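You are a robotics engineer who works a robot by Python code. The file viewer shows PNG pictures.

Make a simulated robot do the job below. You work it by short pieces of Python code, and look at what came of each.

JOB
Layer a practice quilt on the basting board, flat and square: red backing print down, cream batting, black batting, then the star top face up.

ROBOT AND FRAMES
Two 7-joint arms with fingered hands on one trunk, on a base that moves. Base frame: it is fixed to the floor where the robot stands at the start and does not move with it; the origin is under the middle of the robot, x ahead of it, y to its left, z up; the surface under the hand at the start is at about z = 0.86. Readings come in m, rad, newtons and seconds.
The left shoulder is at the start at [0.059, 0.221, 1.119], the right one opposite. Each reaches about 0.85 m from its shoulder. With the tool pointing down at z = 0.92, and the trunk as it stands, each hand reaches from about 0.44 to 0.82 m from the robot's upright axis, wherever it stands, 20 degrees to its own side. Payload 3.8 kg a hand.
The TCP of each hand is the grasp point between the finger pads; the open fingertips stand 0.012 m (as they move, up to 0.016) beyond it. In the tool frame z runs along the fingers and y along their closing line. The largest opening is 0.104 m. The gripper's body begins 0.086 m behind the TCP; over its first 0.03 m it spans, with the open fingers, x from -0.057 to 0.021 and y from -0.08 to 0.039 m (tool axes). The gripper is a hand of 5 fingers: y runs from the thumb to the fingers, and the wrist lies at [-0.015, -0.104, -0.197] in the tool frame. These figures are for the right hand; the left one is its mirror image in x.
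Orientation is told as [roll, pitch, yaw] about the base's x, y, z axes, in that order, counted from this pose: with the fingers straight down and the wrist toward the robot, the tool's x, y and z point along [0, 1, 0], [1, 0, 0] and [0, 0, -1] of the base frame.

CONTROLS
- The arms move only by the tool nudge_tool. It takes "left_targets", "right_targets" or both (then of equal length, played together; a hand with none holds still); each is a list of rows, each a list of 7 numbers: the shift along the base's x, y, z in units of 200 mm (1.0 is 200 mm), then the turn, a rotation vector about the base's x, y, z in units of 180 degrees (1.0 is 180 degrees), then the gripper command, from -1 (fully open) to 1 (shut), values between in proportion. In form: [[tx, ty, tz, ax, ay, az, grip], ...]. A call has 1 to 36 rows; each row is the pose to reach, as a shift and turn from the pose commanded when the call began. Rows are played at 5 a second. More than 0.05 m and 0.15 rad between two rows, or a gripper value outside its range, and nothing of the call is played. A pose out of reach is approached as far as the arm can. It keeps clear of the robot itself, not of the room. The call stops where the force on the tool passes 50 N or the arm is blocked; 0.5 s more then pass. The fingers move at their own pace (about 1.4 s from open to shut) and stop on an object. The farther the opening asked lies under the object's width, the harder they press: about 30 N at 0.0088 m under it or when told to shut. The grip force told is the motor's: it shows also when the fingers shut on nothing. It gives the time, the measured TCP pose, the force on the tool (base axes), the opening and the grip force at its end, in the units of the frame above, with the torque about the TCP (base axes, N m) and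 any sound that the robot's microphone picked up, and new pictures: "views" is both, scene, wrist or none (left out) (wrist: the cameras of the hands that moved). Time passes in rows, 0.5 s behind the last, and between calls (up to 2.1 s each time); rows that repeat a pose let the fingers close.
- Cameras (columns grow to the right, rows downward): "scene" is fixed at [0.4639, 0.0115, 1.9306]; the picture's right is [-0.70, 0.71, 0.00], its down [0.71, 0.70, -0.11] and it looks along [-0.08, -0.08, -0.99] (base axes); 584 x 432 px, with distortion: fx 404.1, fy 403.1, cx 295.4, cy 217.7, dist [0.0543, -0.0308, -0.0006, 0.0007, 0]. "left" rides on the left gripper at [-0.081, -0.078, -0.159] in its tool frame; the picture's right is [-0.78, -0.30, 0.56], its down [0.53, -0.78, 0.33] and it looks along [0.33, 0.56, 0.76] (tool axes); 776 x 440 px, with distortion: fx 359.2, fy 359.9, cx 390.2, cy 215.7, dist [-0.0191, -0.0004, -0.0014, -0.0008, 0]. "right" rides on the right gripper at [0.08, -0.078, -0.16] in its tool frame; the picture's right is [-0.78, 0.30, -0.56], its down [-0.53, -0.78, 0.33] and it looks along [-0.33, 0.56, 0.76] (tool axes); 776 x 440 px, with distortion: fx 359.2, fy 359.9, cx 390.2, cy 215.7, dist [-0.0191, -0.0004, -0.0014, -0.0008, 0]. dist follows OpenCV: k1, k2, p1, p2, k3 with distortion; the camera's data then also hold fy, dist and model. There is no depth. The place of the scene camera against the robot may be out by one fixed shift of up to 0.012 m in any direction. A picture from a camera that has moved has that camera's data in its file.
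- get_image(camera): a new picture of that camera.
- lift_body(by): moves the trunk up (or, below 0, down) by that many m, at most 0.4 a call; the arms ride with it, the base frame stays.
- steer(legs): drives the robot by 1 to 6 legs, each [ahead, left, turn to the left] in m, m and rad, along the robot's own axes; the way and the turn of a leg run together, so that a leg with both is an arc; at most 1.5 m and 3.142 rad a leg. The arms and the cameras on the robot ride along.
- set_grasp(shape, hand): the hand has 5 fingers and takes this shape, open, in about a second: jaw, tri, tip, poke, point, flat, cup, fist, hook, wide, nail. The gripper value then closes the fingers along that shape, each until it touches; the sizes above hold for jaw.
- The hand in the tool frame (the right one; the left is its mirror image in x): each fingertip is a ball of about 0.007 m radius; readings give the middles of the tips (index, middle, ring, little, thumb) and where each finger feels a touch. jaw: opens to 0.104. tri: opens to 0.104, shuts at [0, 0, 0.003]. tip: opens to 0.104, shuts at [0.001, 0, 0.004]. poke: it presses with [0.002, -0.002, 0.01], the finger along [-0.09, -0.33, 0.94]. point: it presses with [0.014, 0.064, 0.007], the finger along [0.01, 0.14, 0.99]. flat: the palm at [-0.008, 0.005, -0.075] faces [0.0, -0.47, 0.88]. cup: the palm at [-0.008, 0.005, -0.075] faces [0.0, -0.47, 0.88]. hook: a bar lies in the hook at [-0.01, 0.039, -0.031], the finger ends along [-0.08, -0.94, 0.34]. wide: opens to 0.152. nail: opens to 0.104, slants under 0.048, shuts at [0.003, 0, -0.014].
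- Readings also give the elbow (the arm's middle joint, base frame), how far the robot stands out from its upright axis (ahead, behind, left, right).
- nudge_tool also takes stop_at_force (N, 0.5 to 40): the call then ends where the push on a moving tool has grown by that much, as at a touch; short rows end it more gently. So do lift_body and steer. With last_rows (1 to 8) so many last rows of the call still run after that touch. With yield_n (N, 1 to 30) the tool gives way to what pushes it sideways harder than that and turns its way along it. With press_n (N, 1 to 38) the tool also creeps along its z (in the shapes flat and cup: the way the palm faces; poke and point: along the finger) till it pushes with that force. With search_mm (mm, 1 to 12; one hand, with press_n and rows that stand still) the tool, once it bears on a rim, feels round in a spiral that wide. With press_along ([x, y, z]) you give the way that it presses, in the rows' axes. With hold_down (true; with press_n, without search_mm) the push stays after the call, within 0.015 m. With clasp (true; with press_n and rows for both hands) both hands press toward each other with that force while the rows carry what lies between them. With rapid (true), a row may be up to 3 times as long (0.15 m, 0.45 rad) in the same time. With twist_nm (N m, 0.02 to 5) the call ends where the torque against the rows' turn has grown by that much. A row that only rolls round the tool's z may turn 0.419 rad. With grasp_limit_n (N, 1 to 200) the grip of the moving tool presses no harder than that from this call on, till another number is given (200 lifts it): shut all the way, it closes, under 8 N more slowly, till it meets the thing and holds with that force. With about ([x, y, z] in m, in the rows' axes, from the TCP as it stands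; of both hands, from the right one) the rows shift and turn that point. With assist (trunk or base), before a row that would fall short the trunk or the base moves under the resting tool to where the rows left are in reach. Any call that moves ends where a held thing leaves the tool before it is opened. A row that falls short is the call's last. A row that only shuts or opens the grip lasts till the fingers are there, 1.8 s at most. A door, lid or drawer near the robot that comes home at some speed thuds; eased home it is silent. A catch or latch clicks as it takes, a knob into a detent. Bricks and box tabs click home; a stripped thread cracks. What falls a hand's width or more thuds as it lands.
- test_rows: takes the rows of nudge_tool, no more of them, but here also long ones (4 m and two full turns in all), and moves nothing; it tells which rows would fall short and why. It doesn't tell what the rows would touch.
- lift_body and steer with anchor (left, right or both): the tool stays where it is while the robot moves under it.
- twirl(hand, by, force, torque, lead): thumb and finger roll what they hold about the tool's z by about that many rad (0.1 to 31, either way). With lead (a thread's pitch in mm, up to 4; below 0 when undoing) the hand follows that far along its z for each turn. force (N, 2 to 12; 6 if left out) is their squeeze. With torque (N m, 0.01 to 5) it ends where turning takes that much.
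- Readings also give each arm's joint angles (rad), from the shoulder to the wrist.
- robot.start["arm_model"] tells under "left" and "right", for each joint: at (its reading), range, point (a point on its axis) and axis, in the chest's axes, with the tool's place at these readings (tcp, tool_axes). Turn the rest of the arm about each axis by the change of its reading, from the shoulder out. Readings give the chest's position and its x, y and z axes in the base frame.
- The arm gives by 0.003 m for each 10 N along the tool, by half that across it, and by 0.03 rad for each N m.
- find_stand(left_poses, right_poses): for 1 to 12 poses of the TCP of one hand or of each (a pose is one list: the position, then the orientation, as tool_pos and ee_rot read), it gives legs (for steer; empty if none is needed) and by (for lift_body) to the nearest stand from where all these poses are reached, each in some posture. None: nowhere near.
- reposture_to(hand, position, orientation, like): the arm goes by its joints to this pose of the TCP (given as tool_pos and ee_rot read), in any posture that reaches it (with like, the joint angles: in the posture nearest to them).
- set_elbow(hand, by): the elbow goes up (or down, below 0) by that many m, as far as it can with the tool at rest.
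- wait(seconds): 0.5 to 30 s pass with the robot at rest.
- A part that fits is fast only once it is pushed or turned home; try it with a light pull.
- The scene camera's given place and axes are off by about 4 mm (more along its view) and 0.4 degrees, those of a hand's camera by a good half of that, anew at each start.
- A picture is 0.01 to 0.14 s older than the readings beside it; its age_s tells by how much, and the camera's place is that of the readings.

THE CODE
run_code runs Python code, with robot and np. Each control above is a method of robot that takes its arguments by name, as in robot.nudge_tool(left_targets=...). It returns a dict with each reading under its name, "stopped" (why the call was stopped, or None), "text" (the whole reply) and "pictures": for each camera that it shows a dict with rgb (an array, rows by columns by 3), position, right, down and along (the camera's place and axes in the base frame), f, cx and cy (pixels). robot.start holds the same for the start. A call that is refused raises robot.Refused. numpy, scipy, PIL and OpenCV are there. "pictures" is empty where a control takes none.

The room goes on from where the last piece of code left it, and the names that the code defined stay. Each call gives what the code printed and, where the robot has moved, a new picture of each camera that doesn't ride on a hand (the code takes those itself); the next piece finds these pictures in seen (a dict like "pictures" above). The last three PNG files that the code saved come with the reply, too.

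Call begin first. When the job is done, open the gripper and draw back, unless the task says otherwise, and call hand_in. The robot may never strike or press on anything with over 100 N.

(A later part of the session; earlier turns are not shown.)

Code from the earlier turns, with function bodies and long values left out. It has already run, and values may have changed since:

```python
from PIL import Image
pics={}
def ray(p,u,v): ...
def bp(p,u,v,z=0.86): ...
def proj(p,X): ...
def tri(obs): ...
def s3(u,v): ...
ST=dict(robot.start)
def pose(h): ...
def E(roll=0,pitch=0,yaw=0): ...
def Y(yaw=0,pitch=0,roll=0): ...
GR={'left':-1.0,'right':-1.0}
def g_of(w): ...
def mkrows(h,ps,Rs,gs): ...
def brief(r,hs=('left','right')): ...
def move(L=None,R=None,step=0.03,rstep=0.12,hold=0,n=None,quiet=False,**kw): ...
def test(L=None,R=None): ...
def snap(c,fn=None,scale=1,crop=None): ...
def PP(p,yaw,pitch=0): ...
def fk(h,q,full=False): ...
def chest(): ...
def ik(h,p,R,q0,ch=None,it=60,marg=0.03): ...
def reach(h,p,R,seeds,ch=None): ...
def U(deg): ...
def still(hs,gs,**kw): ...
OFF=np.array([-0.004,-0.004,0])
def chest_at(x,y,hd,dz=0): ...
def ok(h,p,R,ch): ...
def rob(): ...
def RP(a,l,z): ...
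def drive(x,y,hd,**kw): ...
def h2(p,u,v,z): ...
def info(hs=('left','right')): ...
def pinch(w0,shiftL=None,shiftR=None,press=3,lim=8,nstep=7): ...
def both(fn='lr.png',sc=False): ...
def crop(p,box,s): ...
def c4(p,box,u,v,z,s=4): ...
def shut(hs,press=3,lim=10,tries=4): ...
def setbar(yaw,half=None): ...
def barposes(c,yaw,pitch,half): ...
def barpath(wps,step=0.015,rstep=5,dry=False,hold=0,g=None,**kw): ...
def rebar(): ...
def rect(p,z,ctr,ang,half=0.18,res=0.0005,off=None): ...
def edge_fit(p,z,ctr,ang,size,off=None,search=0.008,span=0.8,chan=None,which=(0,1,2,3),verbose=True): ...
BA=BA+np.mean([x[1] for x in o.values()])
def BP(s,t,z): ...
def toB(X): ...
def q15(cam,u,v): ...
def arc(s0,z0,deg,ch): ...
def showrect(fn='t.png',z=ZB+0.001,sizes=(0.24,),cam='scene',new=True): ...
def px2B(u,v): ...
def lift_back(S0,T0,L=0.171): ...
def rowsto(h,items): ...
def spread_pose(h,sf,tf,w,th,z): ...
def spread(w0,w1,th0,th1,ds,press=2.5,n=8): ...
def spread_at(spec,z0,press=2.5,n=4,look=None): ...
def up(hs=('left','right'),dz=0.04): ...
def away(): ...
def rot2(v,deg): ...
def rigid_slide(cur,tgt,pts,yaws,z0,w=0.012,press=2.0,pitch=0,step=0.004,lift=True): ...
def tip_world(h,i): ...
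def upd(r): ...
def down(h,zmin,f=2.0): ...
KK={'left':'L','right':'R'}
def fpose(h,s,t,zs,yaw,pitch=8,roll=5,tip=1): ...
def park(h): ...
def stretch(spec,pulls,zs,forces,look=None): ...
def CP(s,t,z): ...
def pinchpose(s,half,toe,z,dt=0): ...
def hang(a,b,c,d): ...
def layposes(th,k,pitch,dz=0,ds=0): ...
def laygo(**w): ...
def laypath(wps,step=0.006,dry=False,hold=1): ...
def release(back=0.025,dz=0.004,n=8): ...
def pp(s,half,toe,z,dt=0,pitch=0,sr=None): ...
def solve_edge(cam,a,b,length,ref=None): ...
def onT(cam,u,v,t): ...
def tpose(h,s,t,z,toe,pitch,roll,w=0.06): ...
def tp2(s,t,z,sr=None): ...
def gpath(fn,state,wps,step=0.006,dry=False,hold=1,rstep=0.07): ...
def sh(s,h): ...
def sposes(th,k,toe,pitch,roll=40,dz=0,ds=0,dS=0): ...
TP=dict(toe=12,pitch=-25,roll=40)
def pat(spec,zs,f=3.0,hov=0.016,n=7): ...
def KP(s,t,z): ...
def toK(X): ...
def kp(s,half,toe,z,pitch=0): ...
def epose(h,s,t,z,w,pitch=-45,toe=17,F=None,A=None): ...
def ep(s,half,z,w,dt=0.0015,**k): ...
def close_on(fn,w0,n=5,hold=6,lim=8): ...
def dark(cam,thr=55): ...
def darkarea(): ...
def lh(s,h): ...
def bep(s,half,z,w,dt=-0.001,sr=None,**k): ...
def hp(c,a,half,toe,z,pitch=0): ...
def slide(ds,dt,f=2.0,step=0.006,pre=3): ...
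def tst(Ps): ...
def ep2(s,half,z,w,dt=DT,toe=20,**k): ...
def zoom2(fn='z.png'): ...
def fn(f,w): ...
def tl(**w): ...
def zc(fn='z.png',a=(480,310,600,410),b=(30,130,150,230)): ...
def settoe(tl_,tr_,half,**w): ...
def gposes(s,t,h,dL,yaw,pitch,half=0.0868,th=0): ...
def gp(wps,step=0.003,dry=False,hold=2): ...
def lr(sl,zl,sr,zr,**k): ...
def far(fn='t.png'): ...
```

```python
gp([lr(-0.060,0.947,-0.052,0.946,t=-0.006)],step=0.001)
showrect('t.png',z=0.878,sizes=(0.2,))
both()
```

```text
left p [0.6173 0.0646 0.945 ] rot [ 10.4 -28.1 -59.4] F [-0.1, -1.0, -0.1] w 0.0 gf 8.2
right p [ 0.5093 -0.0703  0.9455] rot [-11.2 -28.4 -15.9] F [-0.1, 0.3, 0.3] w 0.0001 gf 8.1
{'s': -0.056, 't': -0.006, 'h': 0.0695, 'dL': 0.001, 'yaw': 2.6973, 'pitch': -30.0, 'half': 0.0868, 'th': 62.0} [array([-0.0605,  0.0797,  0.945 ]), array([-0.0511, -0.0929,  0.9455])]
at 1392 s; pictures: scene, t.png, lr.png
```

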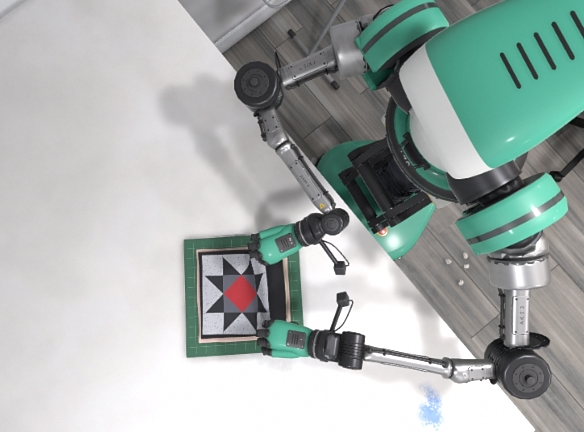

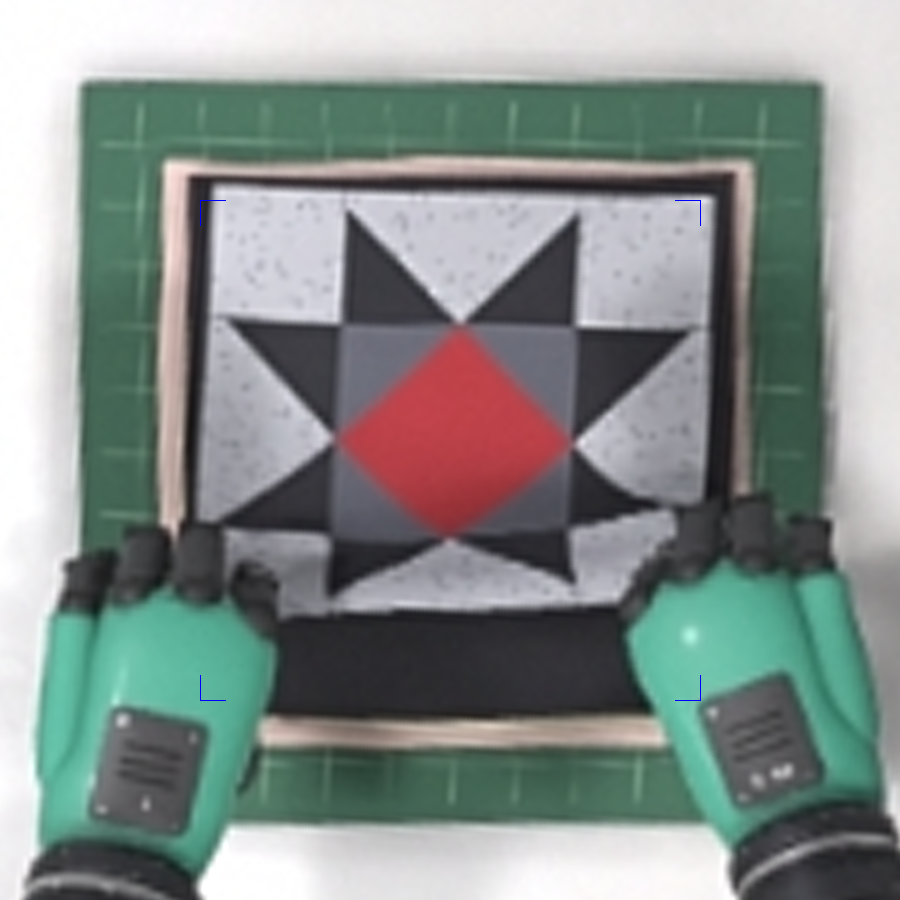

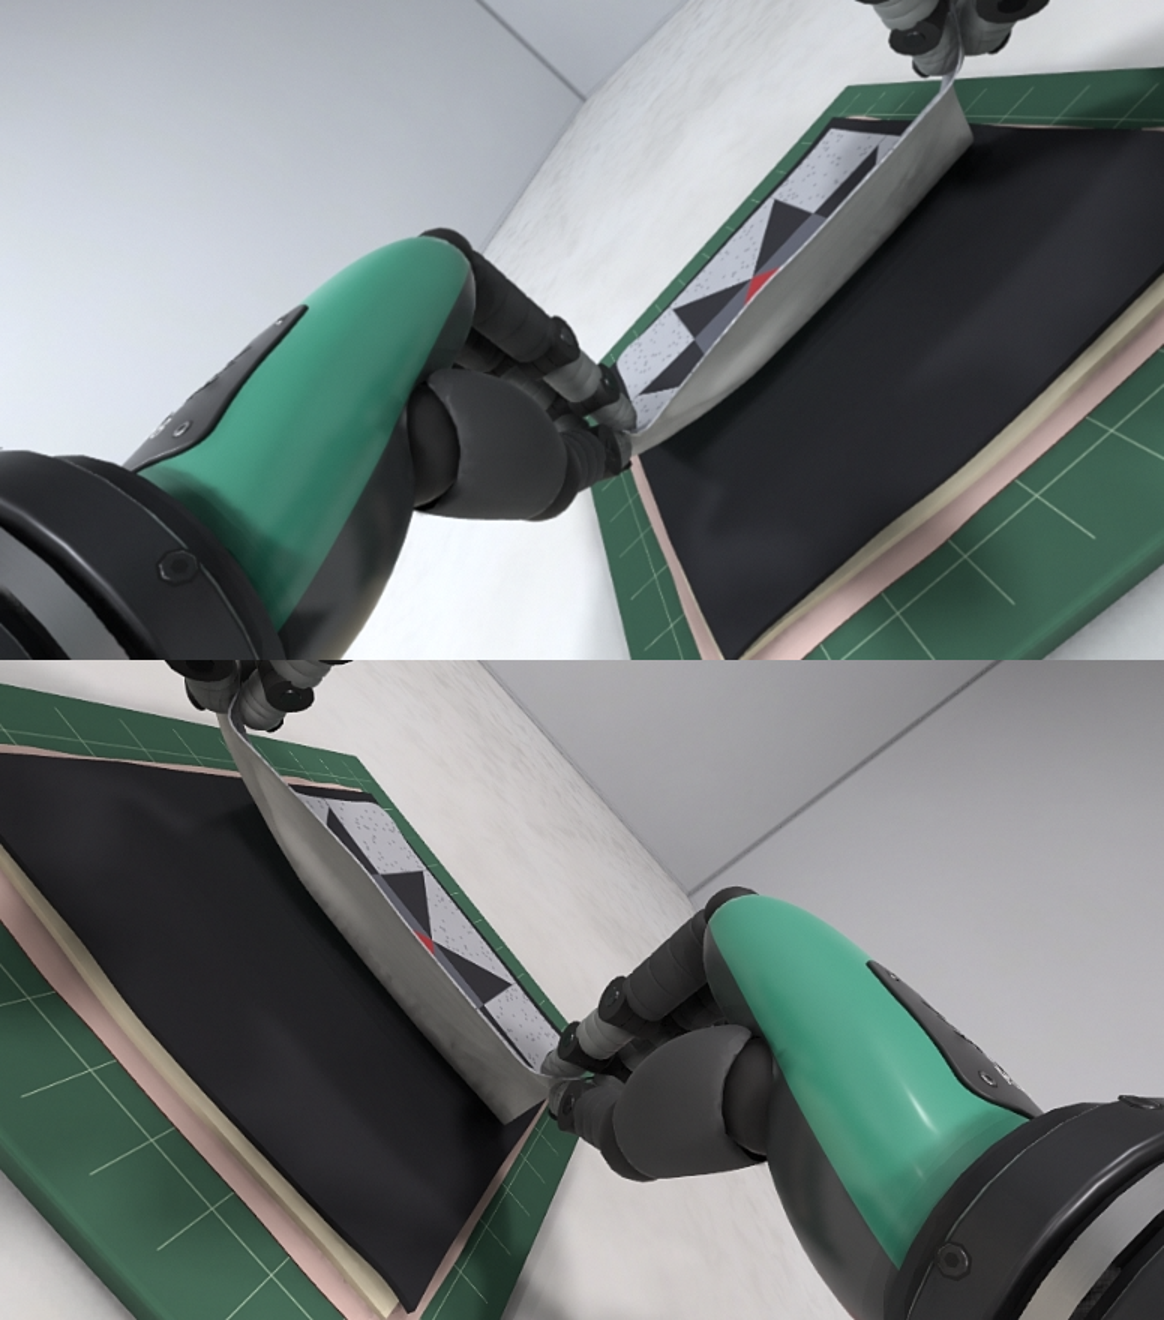

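```python
gp([lr(-0.069,0.934,-0.062,0.934,t=-0.006,th=70),lr(-0.077,0.918,-0.072,0.918,t=-0.0055,th=76)],step=0.0015)
print(ST['left_elbow'],ST['right_elbow'],[ST[k] for k in ST if 'joint' in k][:2])
showrect('t.png',z=0.878,sizes=(0.2,))
both()
```

```text
!! wrist near flip left [1.091, 1.215, -1.127, 1.937, 1.218, -0.346, -0.065]
left p [0.6057 0.0766 0.9192] rot [ 10.5 -28.6 -60.9] F [0.1, -0.5, -0.3] w 0.0 gf 8.0
right p [ 0.4944 -0.0545  0.9197] rot [-10.9 -28.  -17.1] F [0.4, 0.0, -0.3] w 0.0001 gf 8.4
{'s': -0.0745, 't': -0.0055, 'h': 0.041, 'dL': 0.0, 'yaw': 1.6854, 'pitch': -30.0, 'half': 0.0868, 'th': 76.0} [array([-0.0771,  0.0809,  0.9192]), array([-0.0727, -0.091 ,  0.9197])]
[0.2818, 0.4775, 1.0732] [0.2558, -0.3015, 1.0777] [[1.091, 1.215, -1.127, 1.937, 1.218, -0.346, -0.065], [1.524, 0.271, -1.681, 1.955, 0.227, -1.845, 1.602]]
at 1398 s; pictures: scene, t.png, lr.png
```

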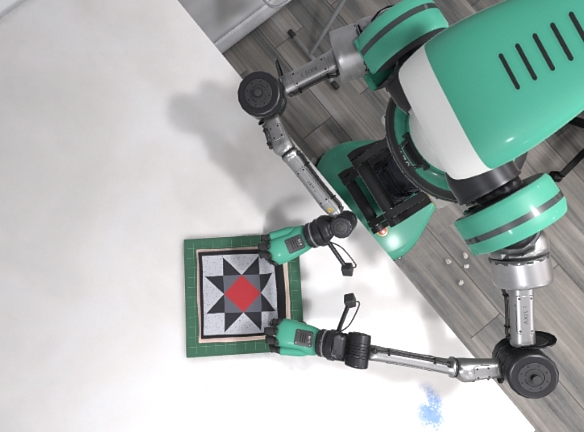

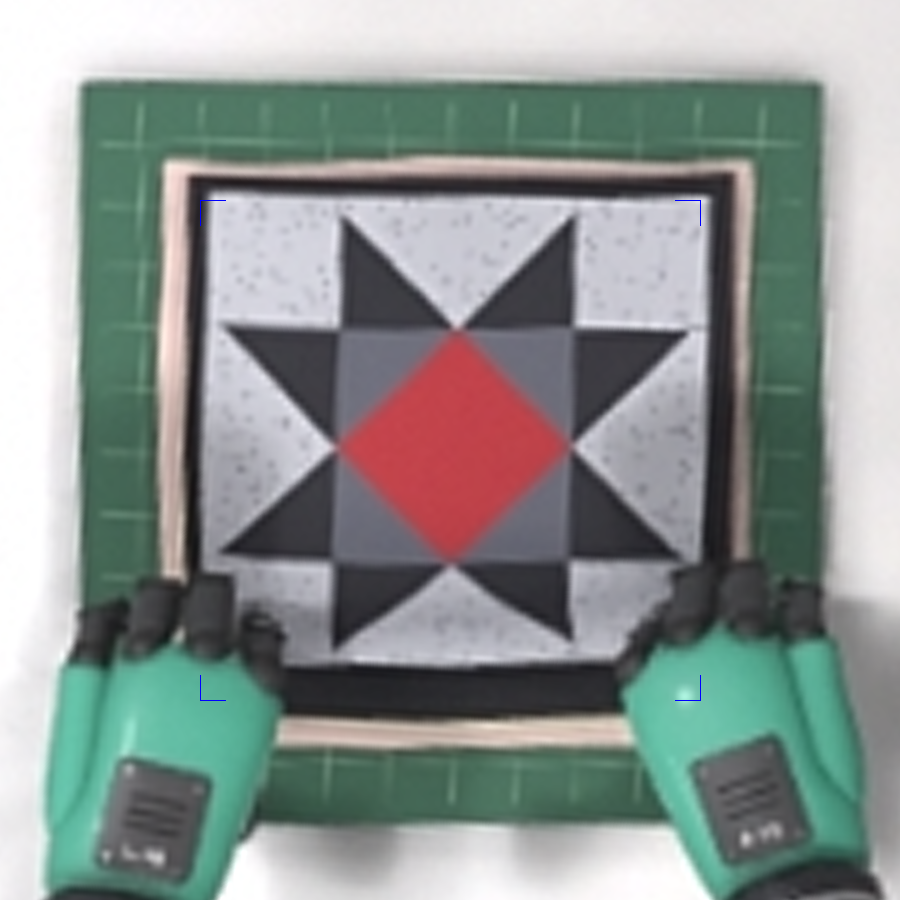

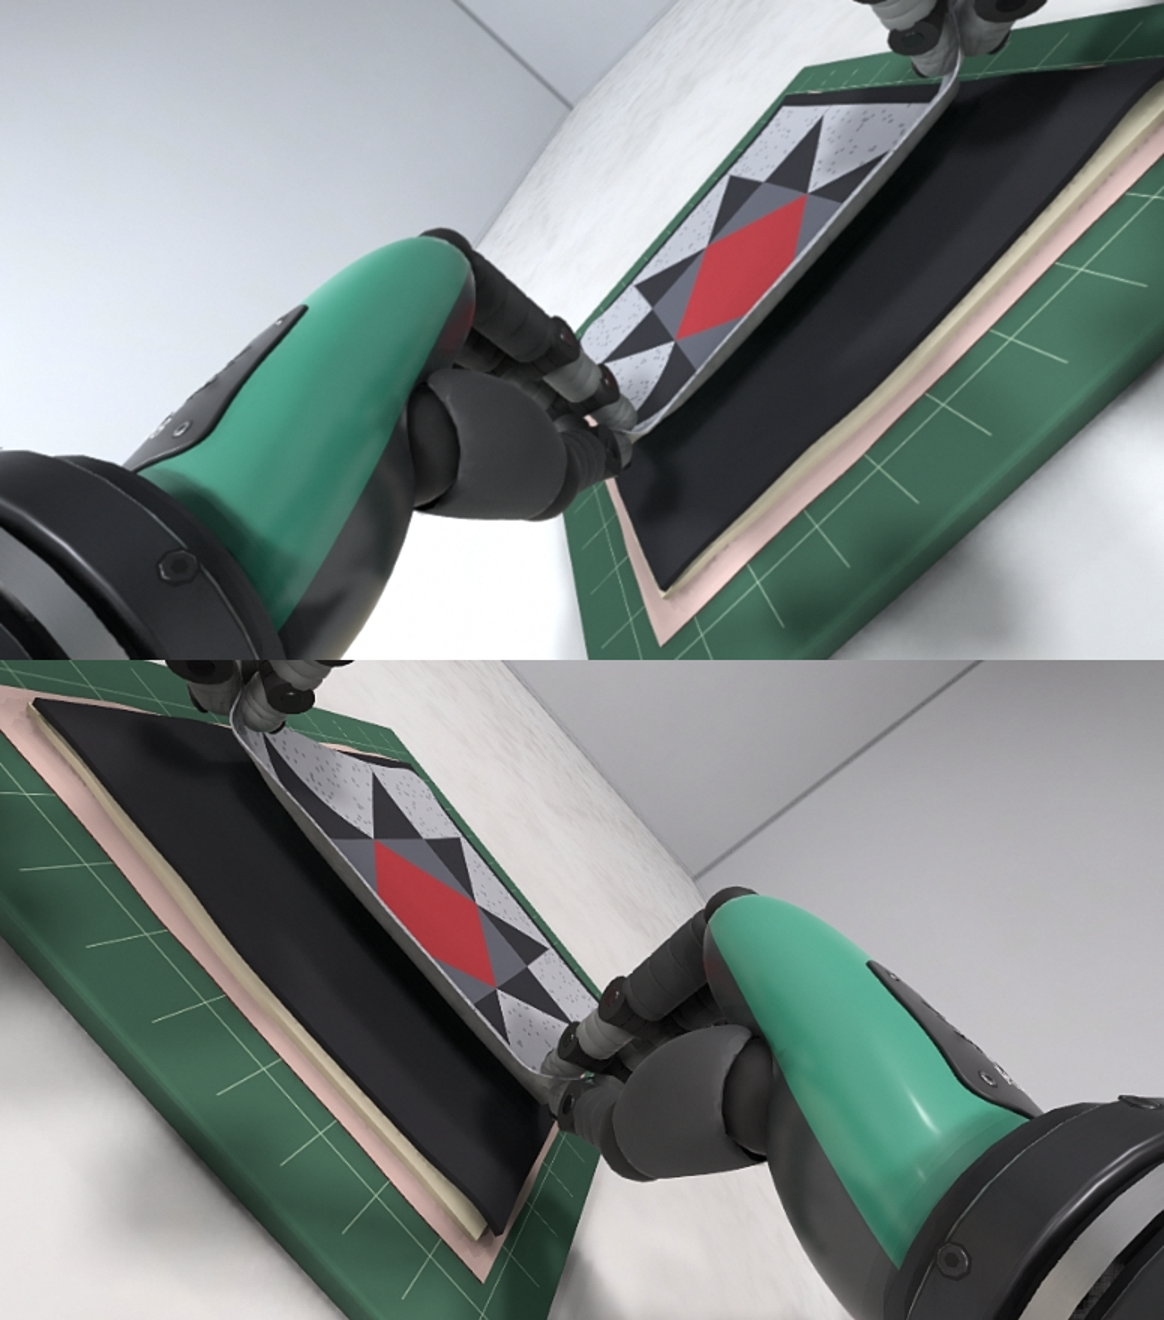

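```python
gp([lr(-0.0845,0.900,-0.0815,0.900,t=-0.0055,th=82)],step=0.0015)
tl_=toB(tip_world('left',4));tr_=toB(tip_world('right',4));print(tl_,tr_,[np.round(toB(tip_world(h,i)),4) for h in('left','right') for i in(0,1)])
both()
```

```text
!! wrist near flip left [1.063, 1.229, -1.15, 1.93, 1.262, -0.302, -0.12]
left p [0.6013 0.0814 0.9003] rot [  9.7 -28.2 -61. ] F [-1.7, -0.6, 0.1] w 0.0 gf 8.5
right p [ 0.4884 -0.0512  0.899 ] rot [-11.6 -28.  -17.8] F [0.6, 0.7, 0.9] w 0.0001 gf 8.0
{'s': -0.083, 't': -0.0055, 'h': 0.023, 'dL': 0.0, 'yaw': 1.0112, 'pitch': -30.0, 'half': 0.0868, 'th': 82.0} [array([-0.0836,  0.0815,  0.9003]), array([-0.0794, -0.0926,  0.899 ])]
[-0.0874  0.0847  0.8934] [-0.0827 -0.0945  0.8948] [array([-0.0805,  0.0748,  0.8973]), array([-0.0758,  0.0922,  0.8987]), array([-0.0776, -0.0861,  0.896 ]), array([-0.0756, -0.1032,  0.8978])]
at 1401 s; pictures: scene, lr.png
```

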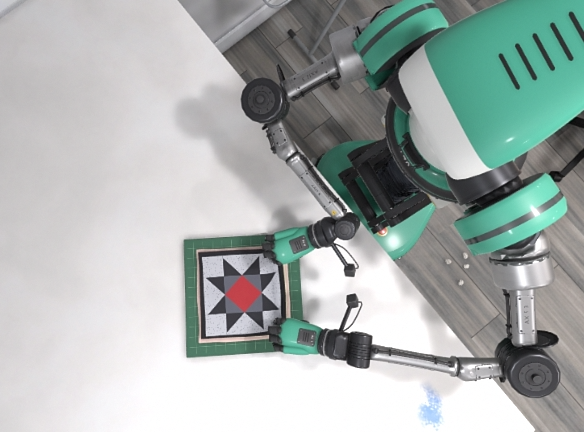

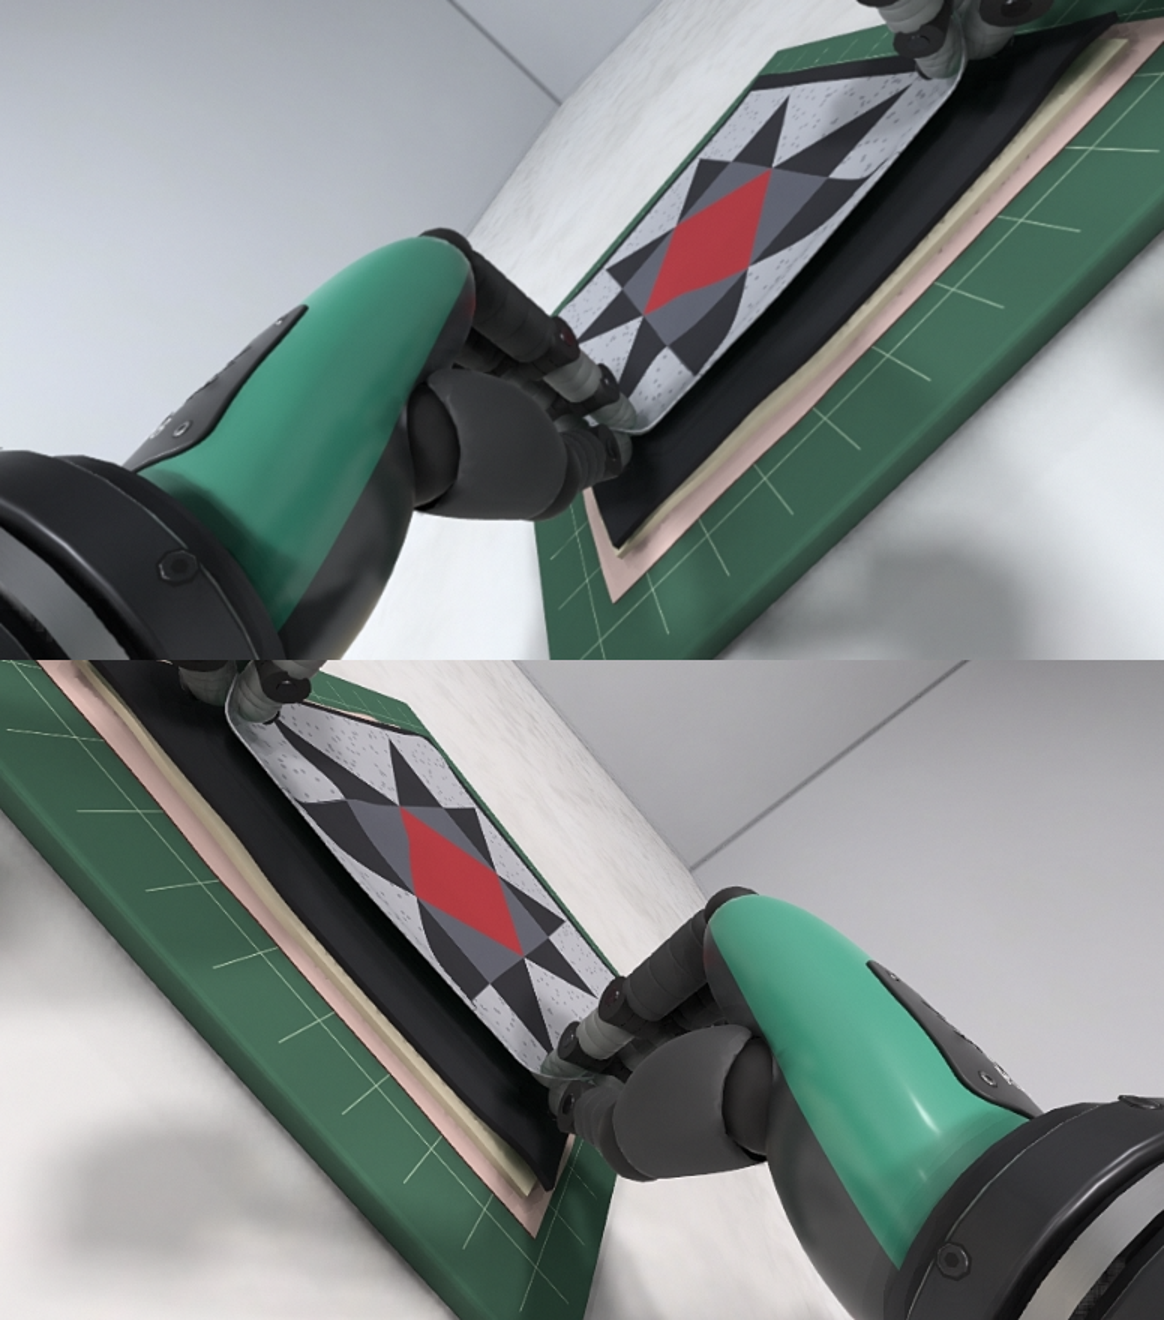

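```python
def rel(ds,z,w):
    g=(g_of(w),)
    return dict(L=epose('left',-0.089-ds,0.0845,z,w,pitch=-30,toe=17,F=BP,A=BA)+g,R=epose('right',-0.086-ds,-0.0955,z,w,pitch=-30,toe=21,F=BP,A=BA)+g)
Ps=[rel(0.001,0.894,0.006),rel(0.003,0.894,0.013),rel(0.006,0.894,0.020),rel(0.010,0.894,0.027),rel(0.014,0.894,0.033),rel(0.018,0.894,0.035),rel(0.022,0.894,0.035),rel(0.026,0.894,0.035),rel(0.026,0.894,0.035)]
a_={h+'_targets':mkrows(h,[p[KK[h]][0] for p in Ps],[p[KK[h]][1] for p in Ps],[p[KK[h]][2] for p in Ps]) for h in('left','right')}
t=robot.test_rows(**a_)['text'].split('\nleft fingertips')[0];print(t)
if t.startswith('every'):
    r=upd(robot.nudge_tool(**a_)); GR['left']=GR['right']=g_of(0.035); brief(r)
both()
showrect('t.png',z=0.878,sizes=(0.2,))
```

```text
every row is in reach
!! wrist near flip left [1.054, 1.276, -1.143, 1.981, 1.274, -0.29, -0.117]
left p [0.5899 0.0875 0.9085] rot [  9.6 -28.6 -61.5] F [-0.5, -0.5, -0.5] w 0.0347 gf 0.0
right p [ 0.4808 -0.0368  0.9089] rot [-11.5 -28.1 -18.4] F [-0.6, -0.5, 0.5] w 0.0355 gf 0.0
at 1403 s; pictures: scene, lr.png, t.png
```

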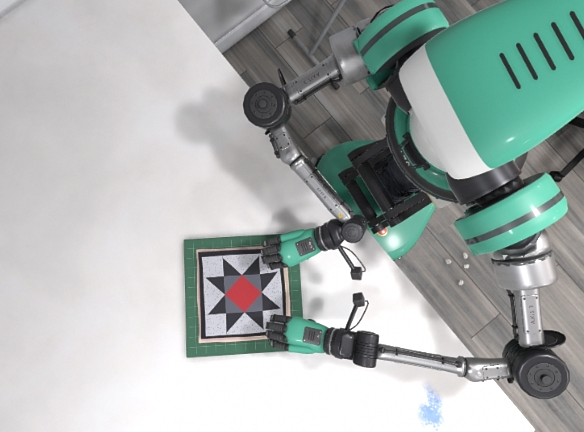

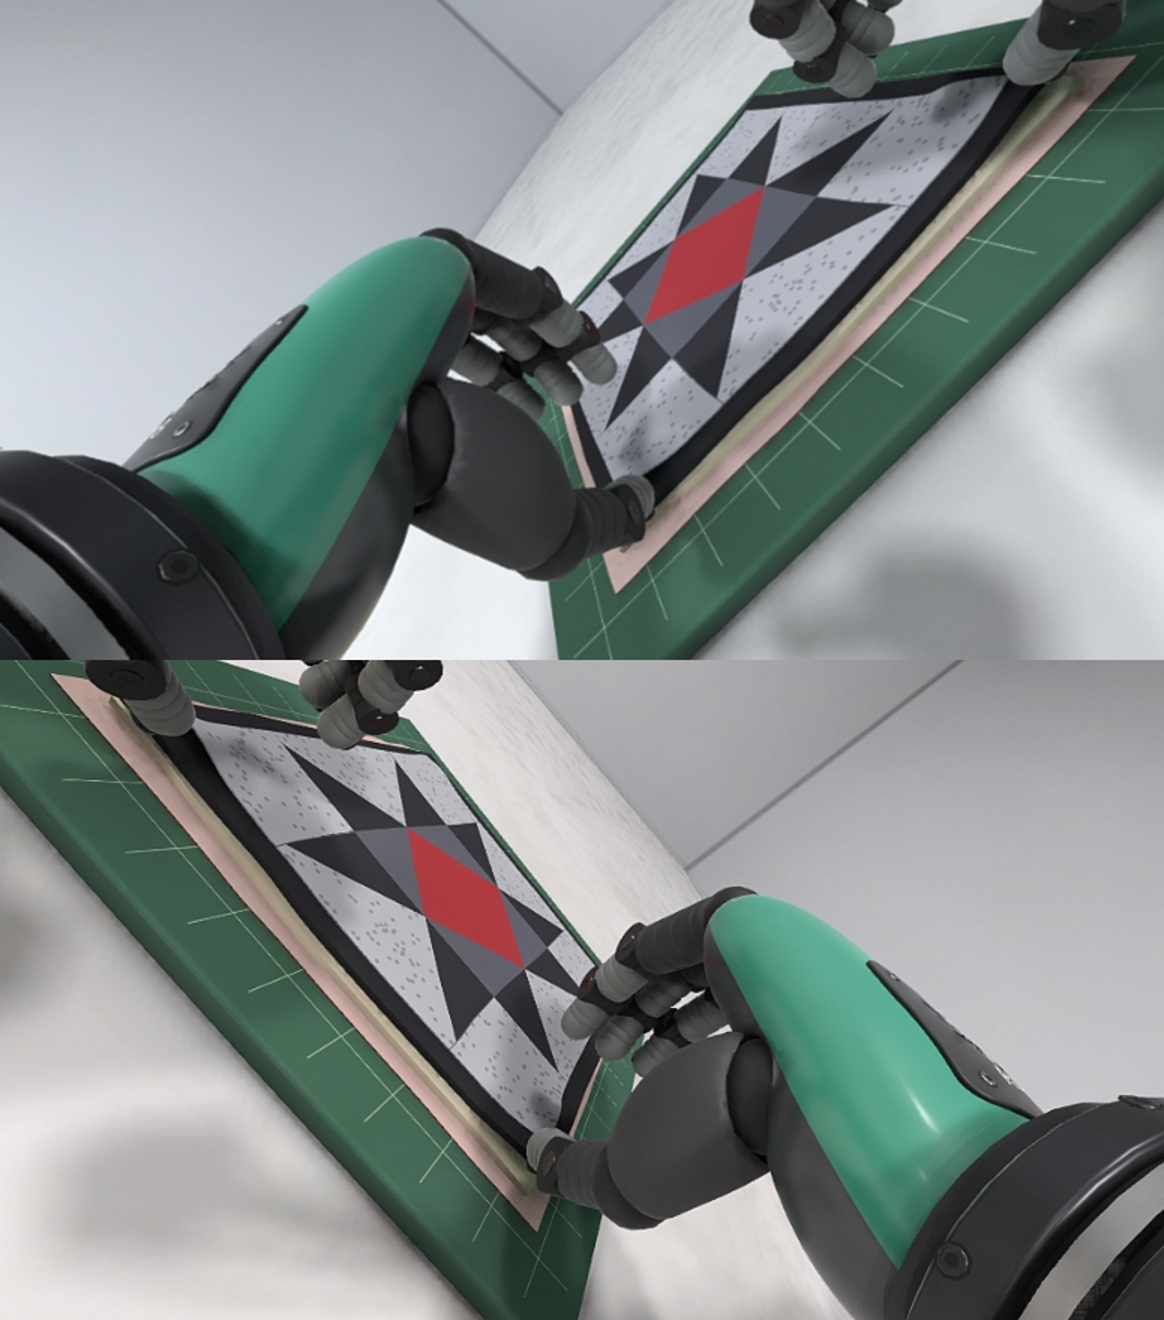

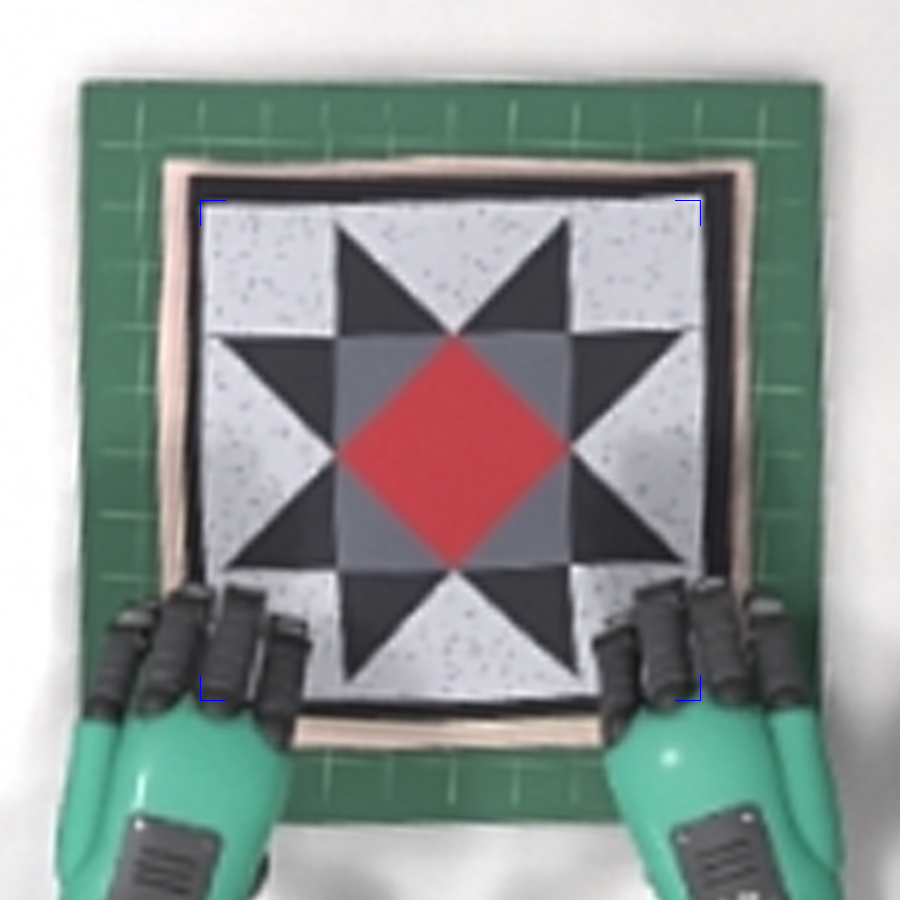

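```python
move(**rel(0.05,0.899,0.035),step=0.005)
both('lr0.png')
up(dz=0.05)
move(L=(BP(-0.15,0.19,0.97),Y(BA)*Y(0,-25)*Y(-20)),R=(BP(-0.15,-0.17,0.97),Y(BA)*Y(0,-25)*Y(20)),step=0.015)
p=showrect('t.png',z=0.878,sizes=(0.2,))
o=edge_fit(p,0.878,BP(0,-0.002,0),BA,0.2,off=OFF,search=0.005,chan=[0,0,-1])
both()
```

```text
!! wrist near flip left [1.023, 1.363, -1.129, 2.065, 1.223, -0.264, -0.045]
left p [0.5704 0.1006 0.9133] rot [  9.9 -28.6 -61.2] F [0.4, 0.4, -0.1] w 0.0347 gf 0.1
right p [ 0.4654 -0.0224  0.9126] rot [-11.7 -27.6 -17.7] F [0.2, -0.4, -0.1] w 0.0355 gf 0.1
left p [0.6243 0.2067 0.9716] rot [  8.7 -23.5 -63.6] F [1.1, -0.5, 0.2] w 0.0348 gf 0.3
right p [ 0.3843 -0.061   0.9717] rot [ -9.3 -23.6 -19.5] F [0.0, 0.3, -0.1] w 0.0355 gf 0.0
far dist 0.0993 tilt 0.88 sd 0.0003 n 41
left dist 0.1007 tilt 0.79 sd 0.0007 n 39
near dist 0.0994 tilt 0.89 sd 0.0008 n 41
right dist 0.0995 tilt -0.04 sd 0.0003 n 39
 centre s -0.0001 t 0.0006  size 0.1988 x 0.2003  angle 0.63
at 1408 s; pictures: scene, lr0.png, t.png, lr.png
```

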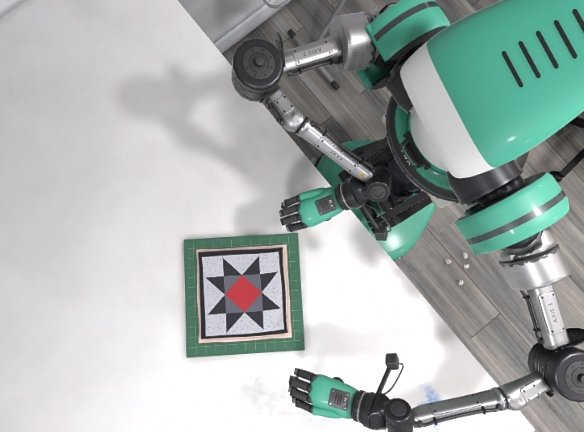

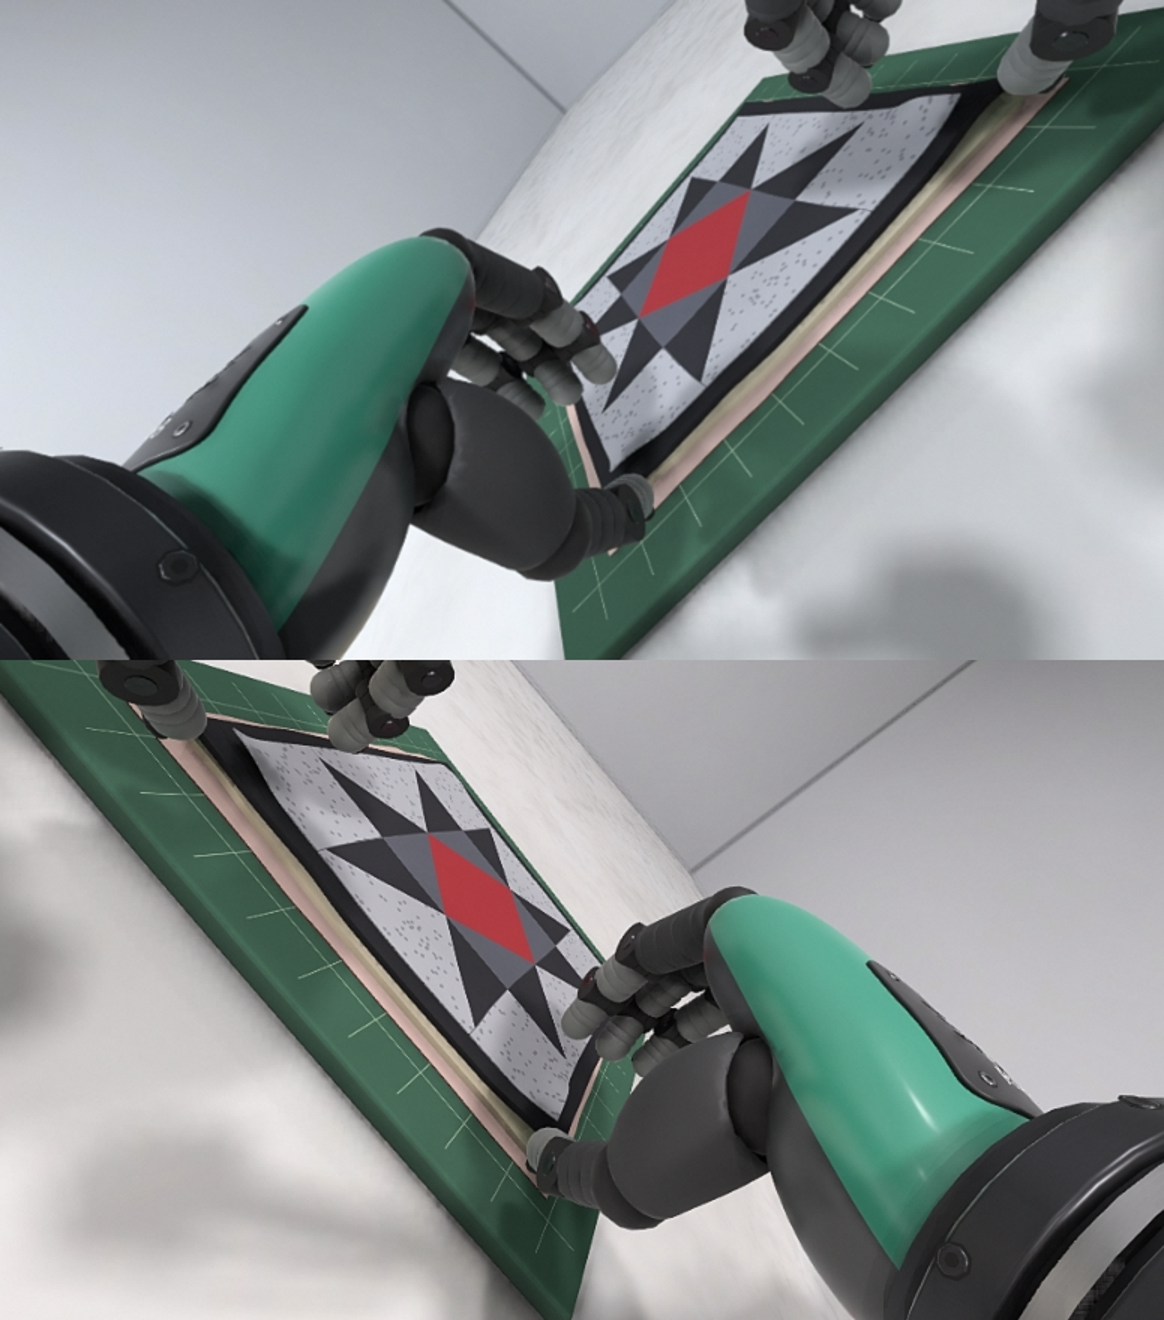

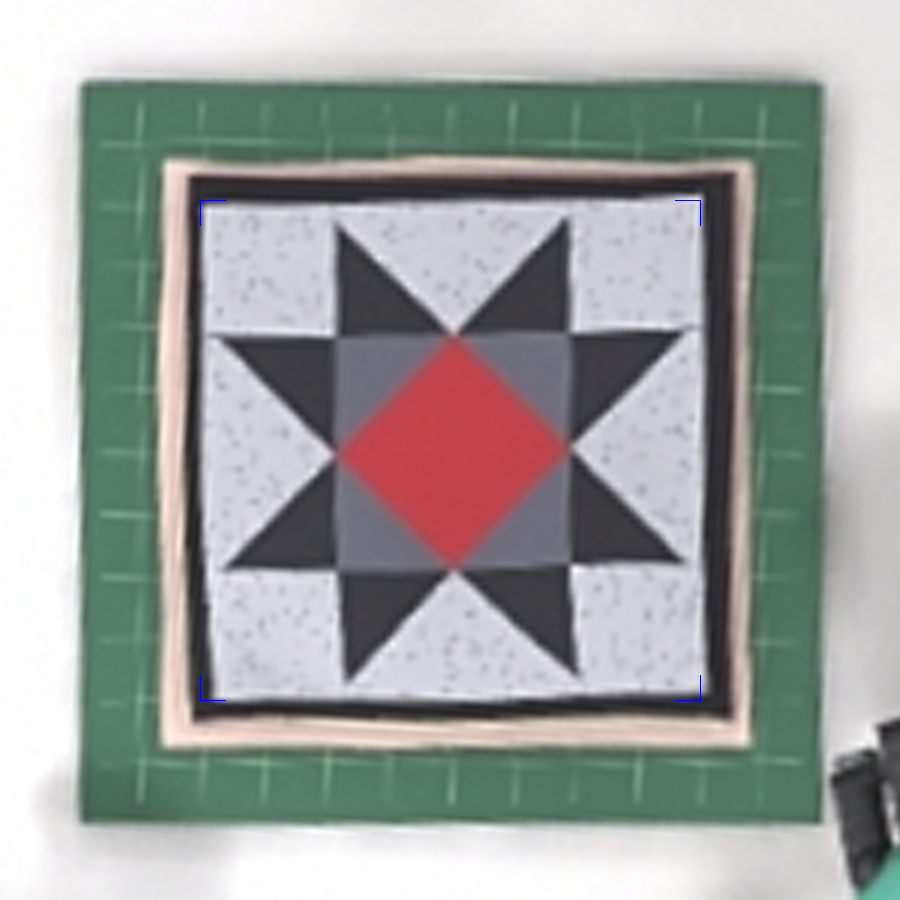

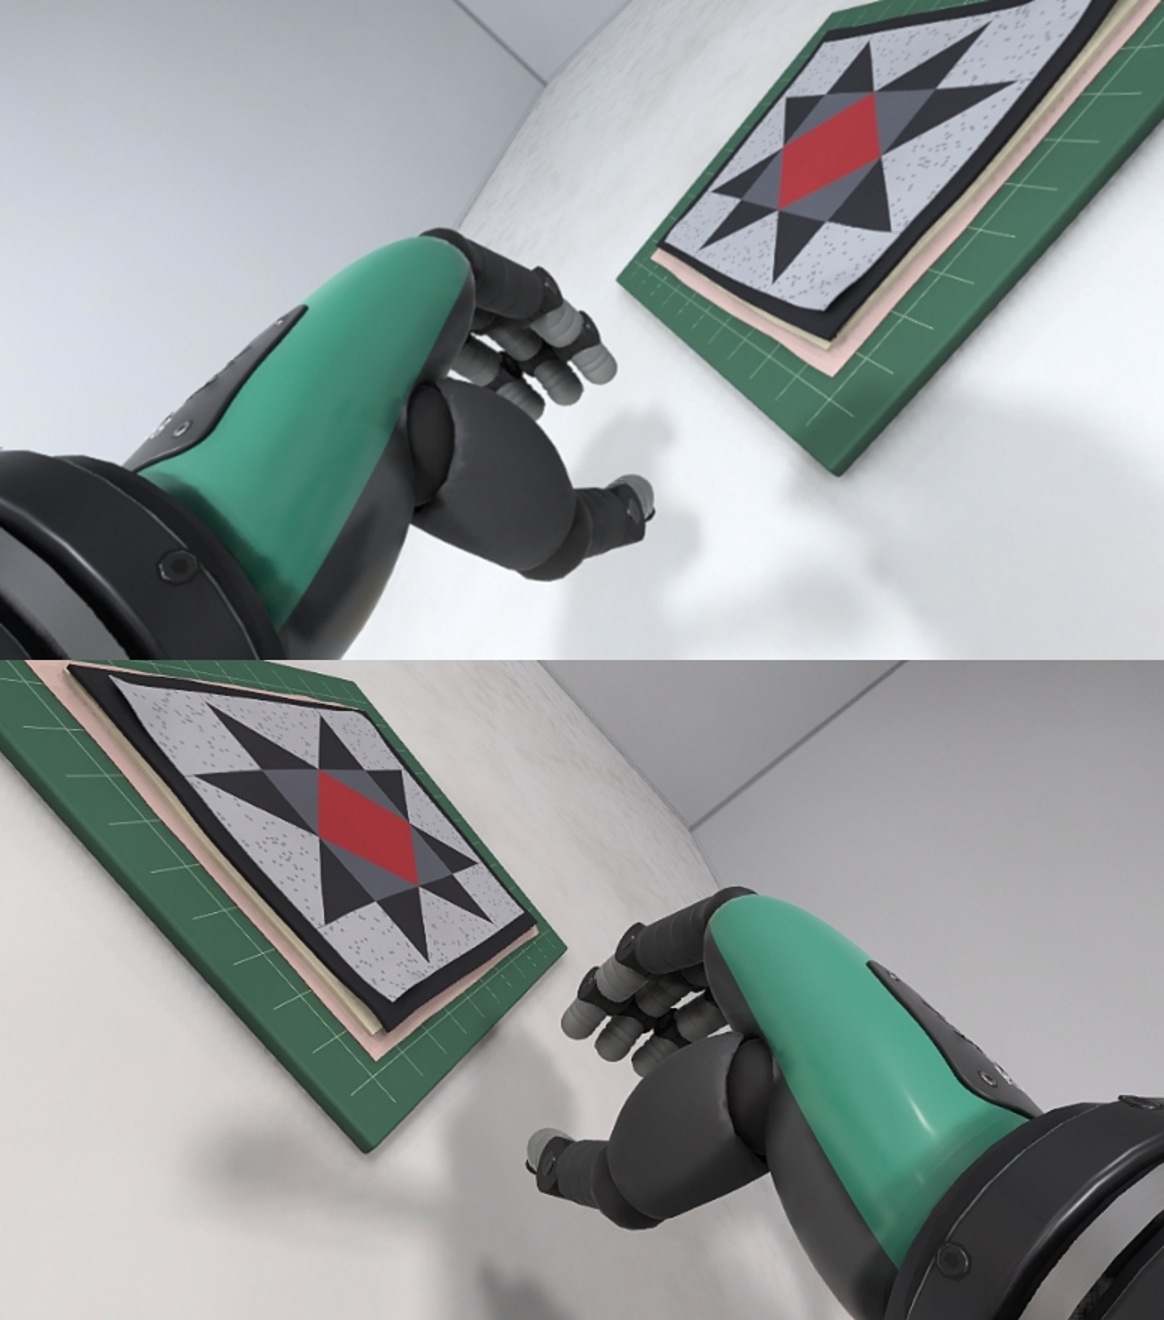

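```python
print(TP)
PL=tpose('left',-0.095,0.175,0.925,w=0.035,**TP);PR=tpose('right',-0.095,-0.175,0.925,w=0.035,**TP)
r=test(L=PL,R=PR)
if r['text'].startswith('every'):
    move(L=(PL[0]+[0,0,0.03],PL[1]),R=(PR[0]+[0,0,0.03],PR[1]),step=0.015,rstep=0.06)
    move(L=PL,R=PR,step=0.01)
    print(ST['left_elbow'],ST['right_elbow'])
    both()
```

```text
{'toe': 12, 'pitch': -25, 'roll': 40}
every row is in reach
left fingertips at the last pose, as now bent (base frame): [[0.677, 0.12, 0.948], [0.69, 0.124, 0.938], [0.705, 0.13, 0.931], [0.722, 0.14, 0.931], [0.655, 0.159, 0.924]]
right fingertips at the last pose, as now bent (base frame): [[0.463, -0.121, 0.948], [0.46, -0.135, 0.938], [0.456, -0.149, 0.93], [0.448, -0.168, 0.931], [0.422, -0.104, 0.924]]
left p [0.671  0.1424 0.9681] rot [-39.8 -25.  -54. ] F [0.5, -0.1, -0.3] w 0.0348 gf 0.1
right p [ 0.4402 -0.1167  0.9659] rot [ 39.9 -24.2 -29.6] F [-0.1, 0.6, -0.2] w 0.0355 gf 0.0
left p [0.6683 0.1421 0.9364] rot [-39.7 -25.  -54. ] F [-0.4, -1.0, 0.4] w 0.0348 gf 0.1
right p [ 0.44   -0.1154  0.9383] rot [ 40.  -25.3 -30. ] F [-0.2, -0.3, -0.5] w 0.0355 gf 0.0
[0.36, 0.3728, 1.053] [0.118, -0.445, 1.1204]
at 1412 s; pictures: scene, lr.png
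```

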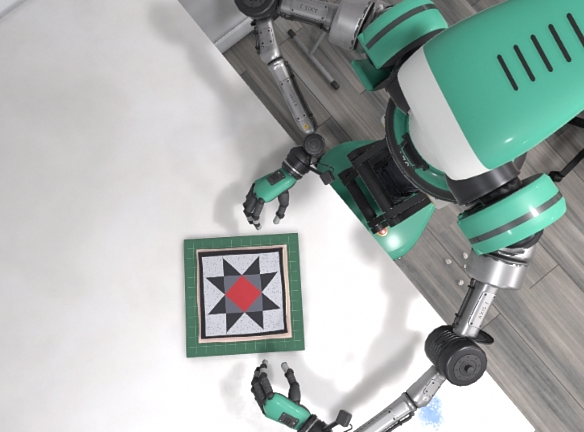

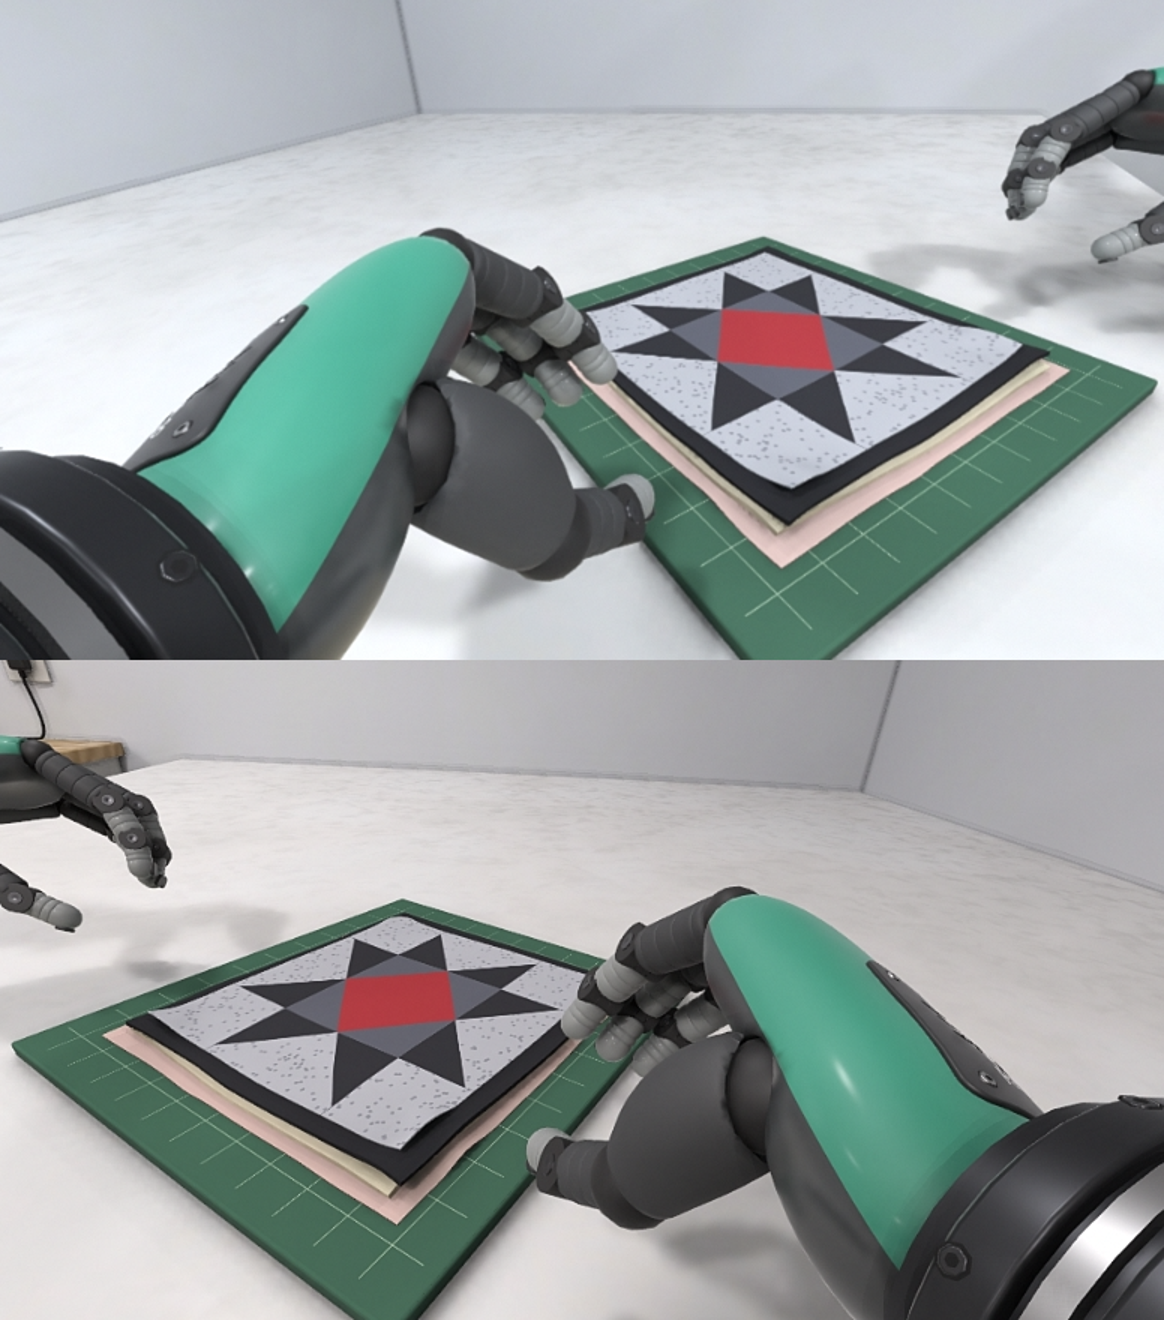

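```python
A=pics['left']['rgb'][140:400,380:740];B=pics['right']['rgb'][140:400,50:410]
Image.fromarray(A).resize((1440,1040),Image.BICUBIC).save('za.png');Image.fromarray(B).resize((1440,1040),Image.BICUBIC).save('zb.png')
for n,a,b in(('star NL',(792,489),(148,1012)),('star NR',(1020,344),(401,1148)),('black NL',(788,524),(126,1024)),('black NR',(1049,352),(399,1185)),('red NL',(781,568),(103,1036)),('red NR',(1068,368),(397,1224)),('tipNL',(855,444),(217,1044)),('tipNR',(962,376),(331,1105)),('redsq near',(833,369),(337,1031)),('redsq far',(724,310),(447,971)),('redsq L',(717,360),(346,978)),('redsq R',(820,316),(454,1022))):
    print(n,np.round(toB(tri([q15('left',*a),q15('right',*b)])),4))
```

```text
star NL [-0.1005  0.092   0.8852]
star NR [-0.0964 -0.1013  0.8855]
black NL [-0.109   0.1023  0.8781]
black NR [-0.1082 -0.1119  0.8816]
red NL [-0.118   0.1149  0.8698]
red NR [-0.1175 -0.1188  0.8729]
tipNL [-0.0933  0.0403  0.8794]
tipNR [-0.0923 -0.051   0.8812]
redsq near [-0.048  -0.0015  0.8801]
redsq far [ 0.0438 -0.0018  0.8794]
redsq L [-0.0024  0.0456  0.8796]
redsq R [-0.0011 -0.0476  0.8787]
at 1412 s; pictures: za.png, zb.png
```

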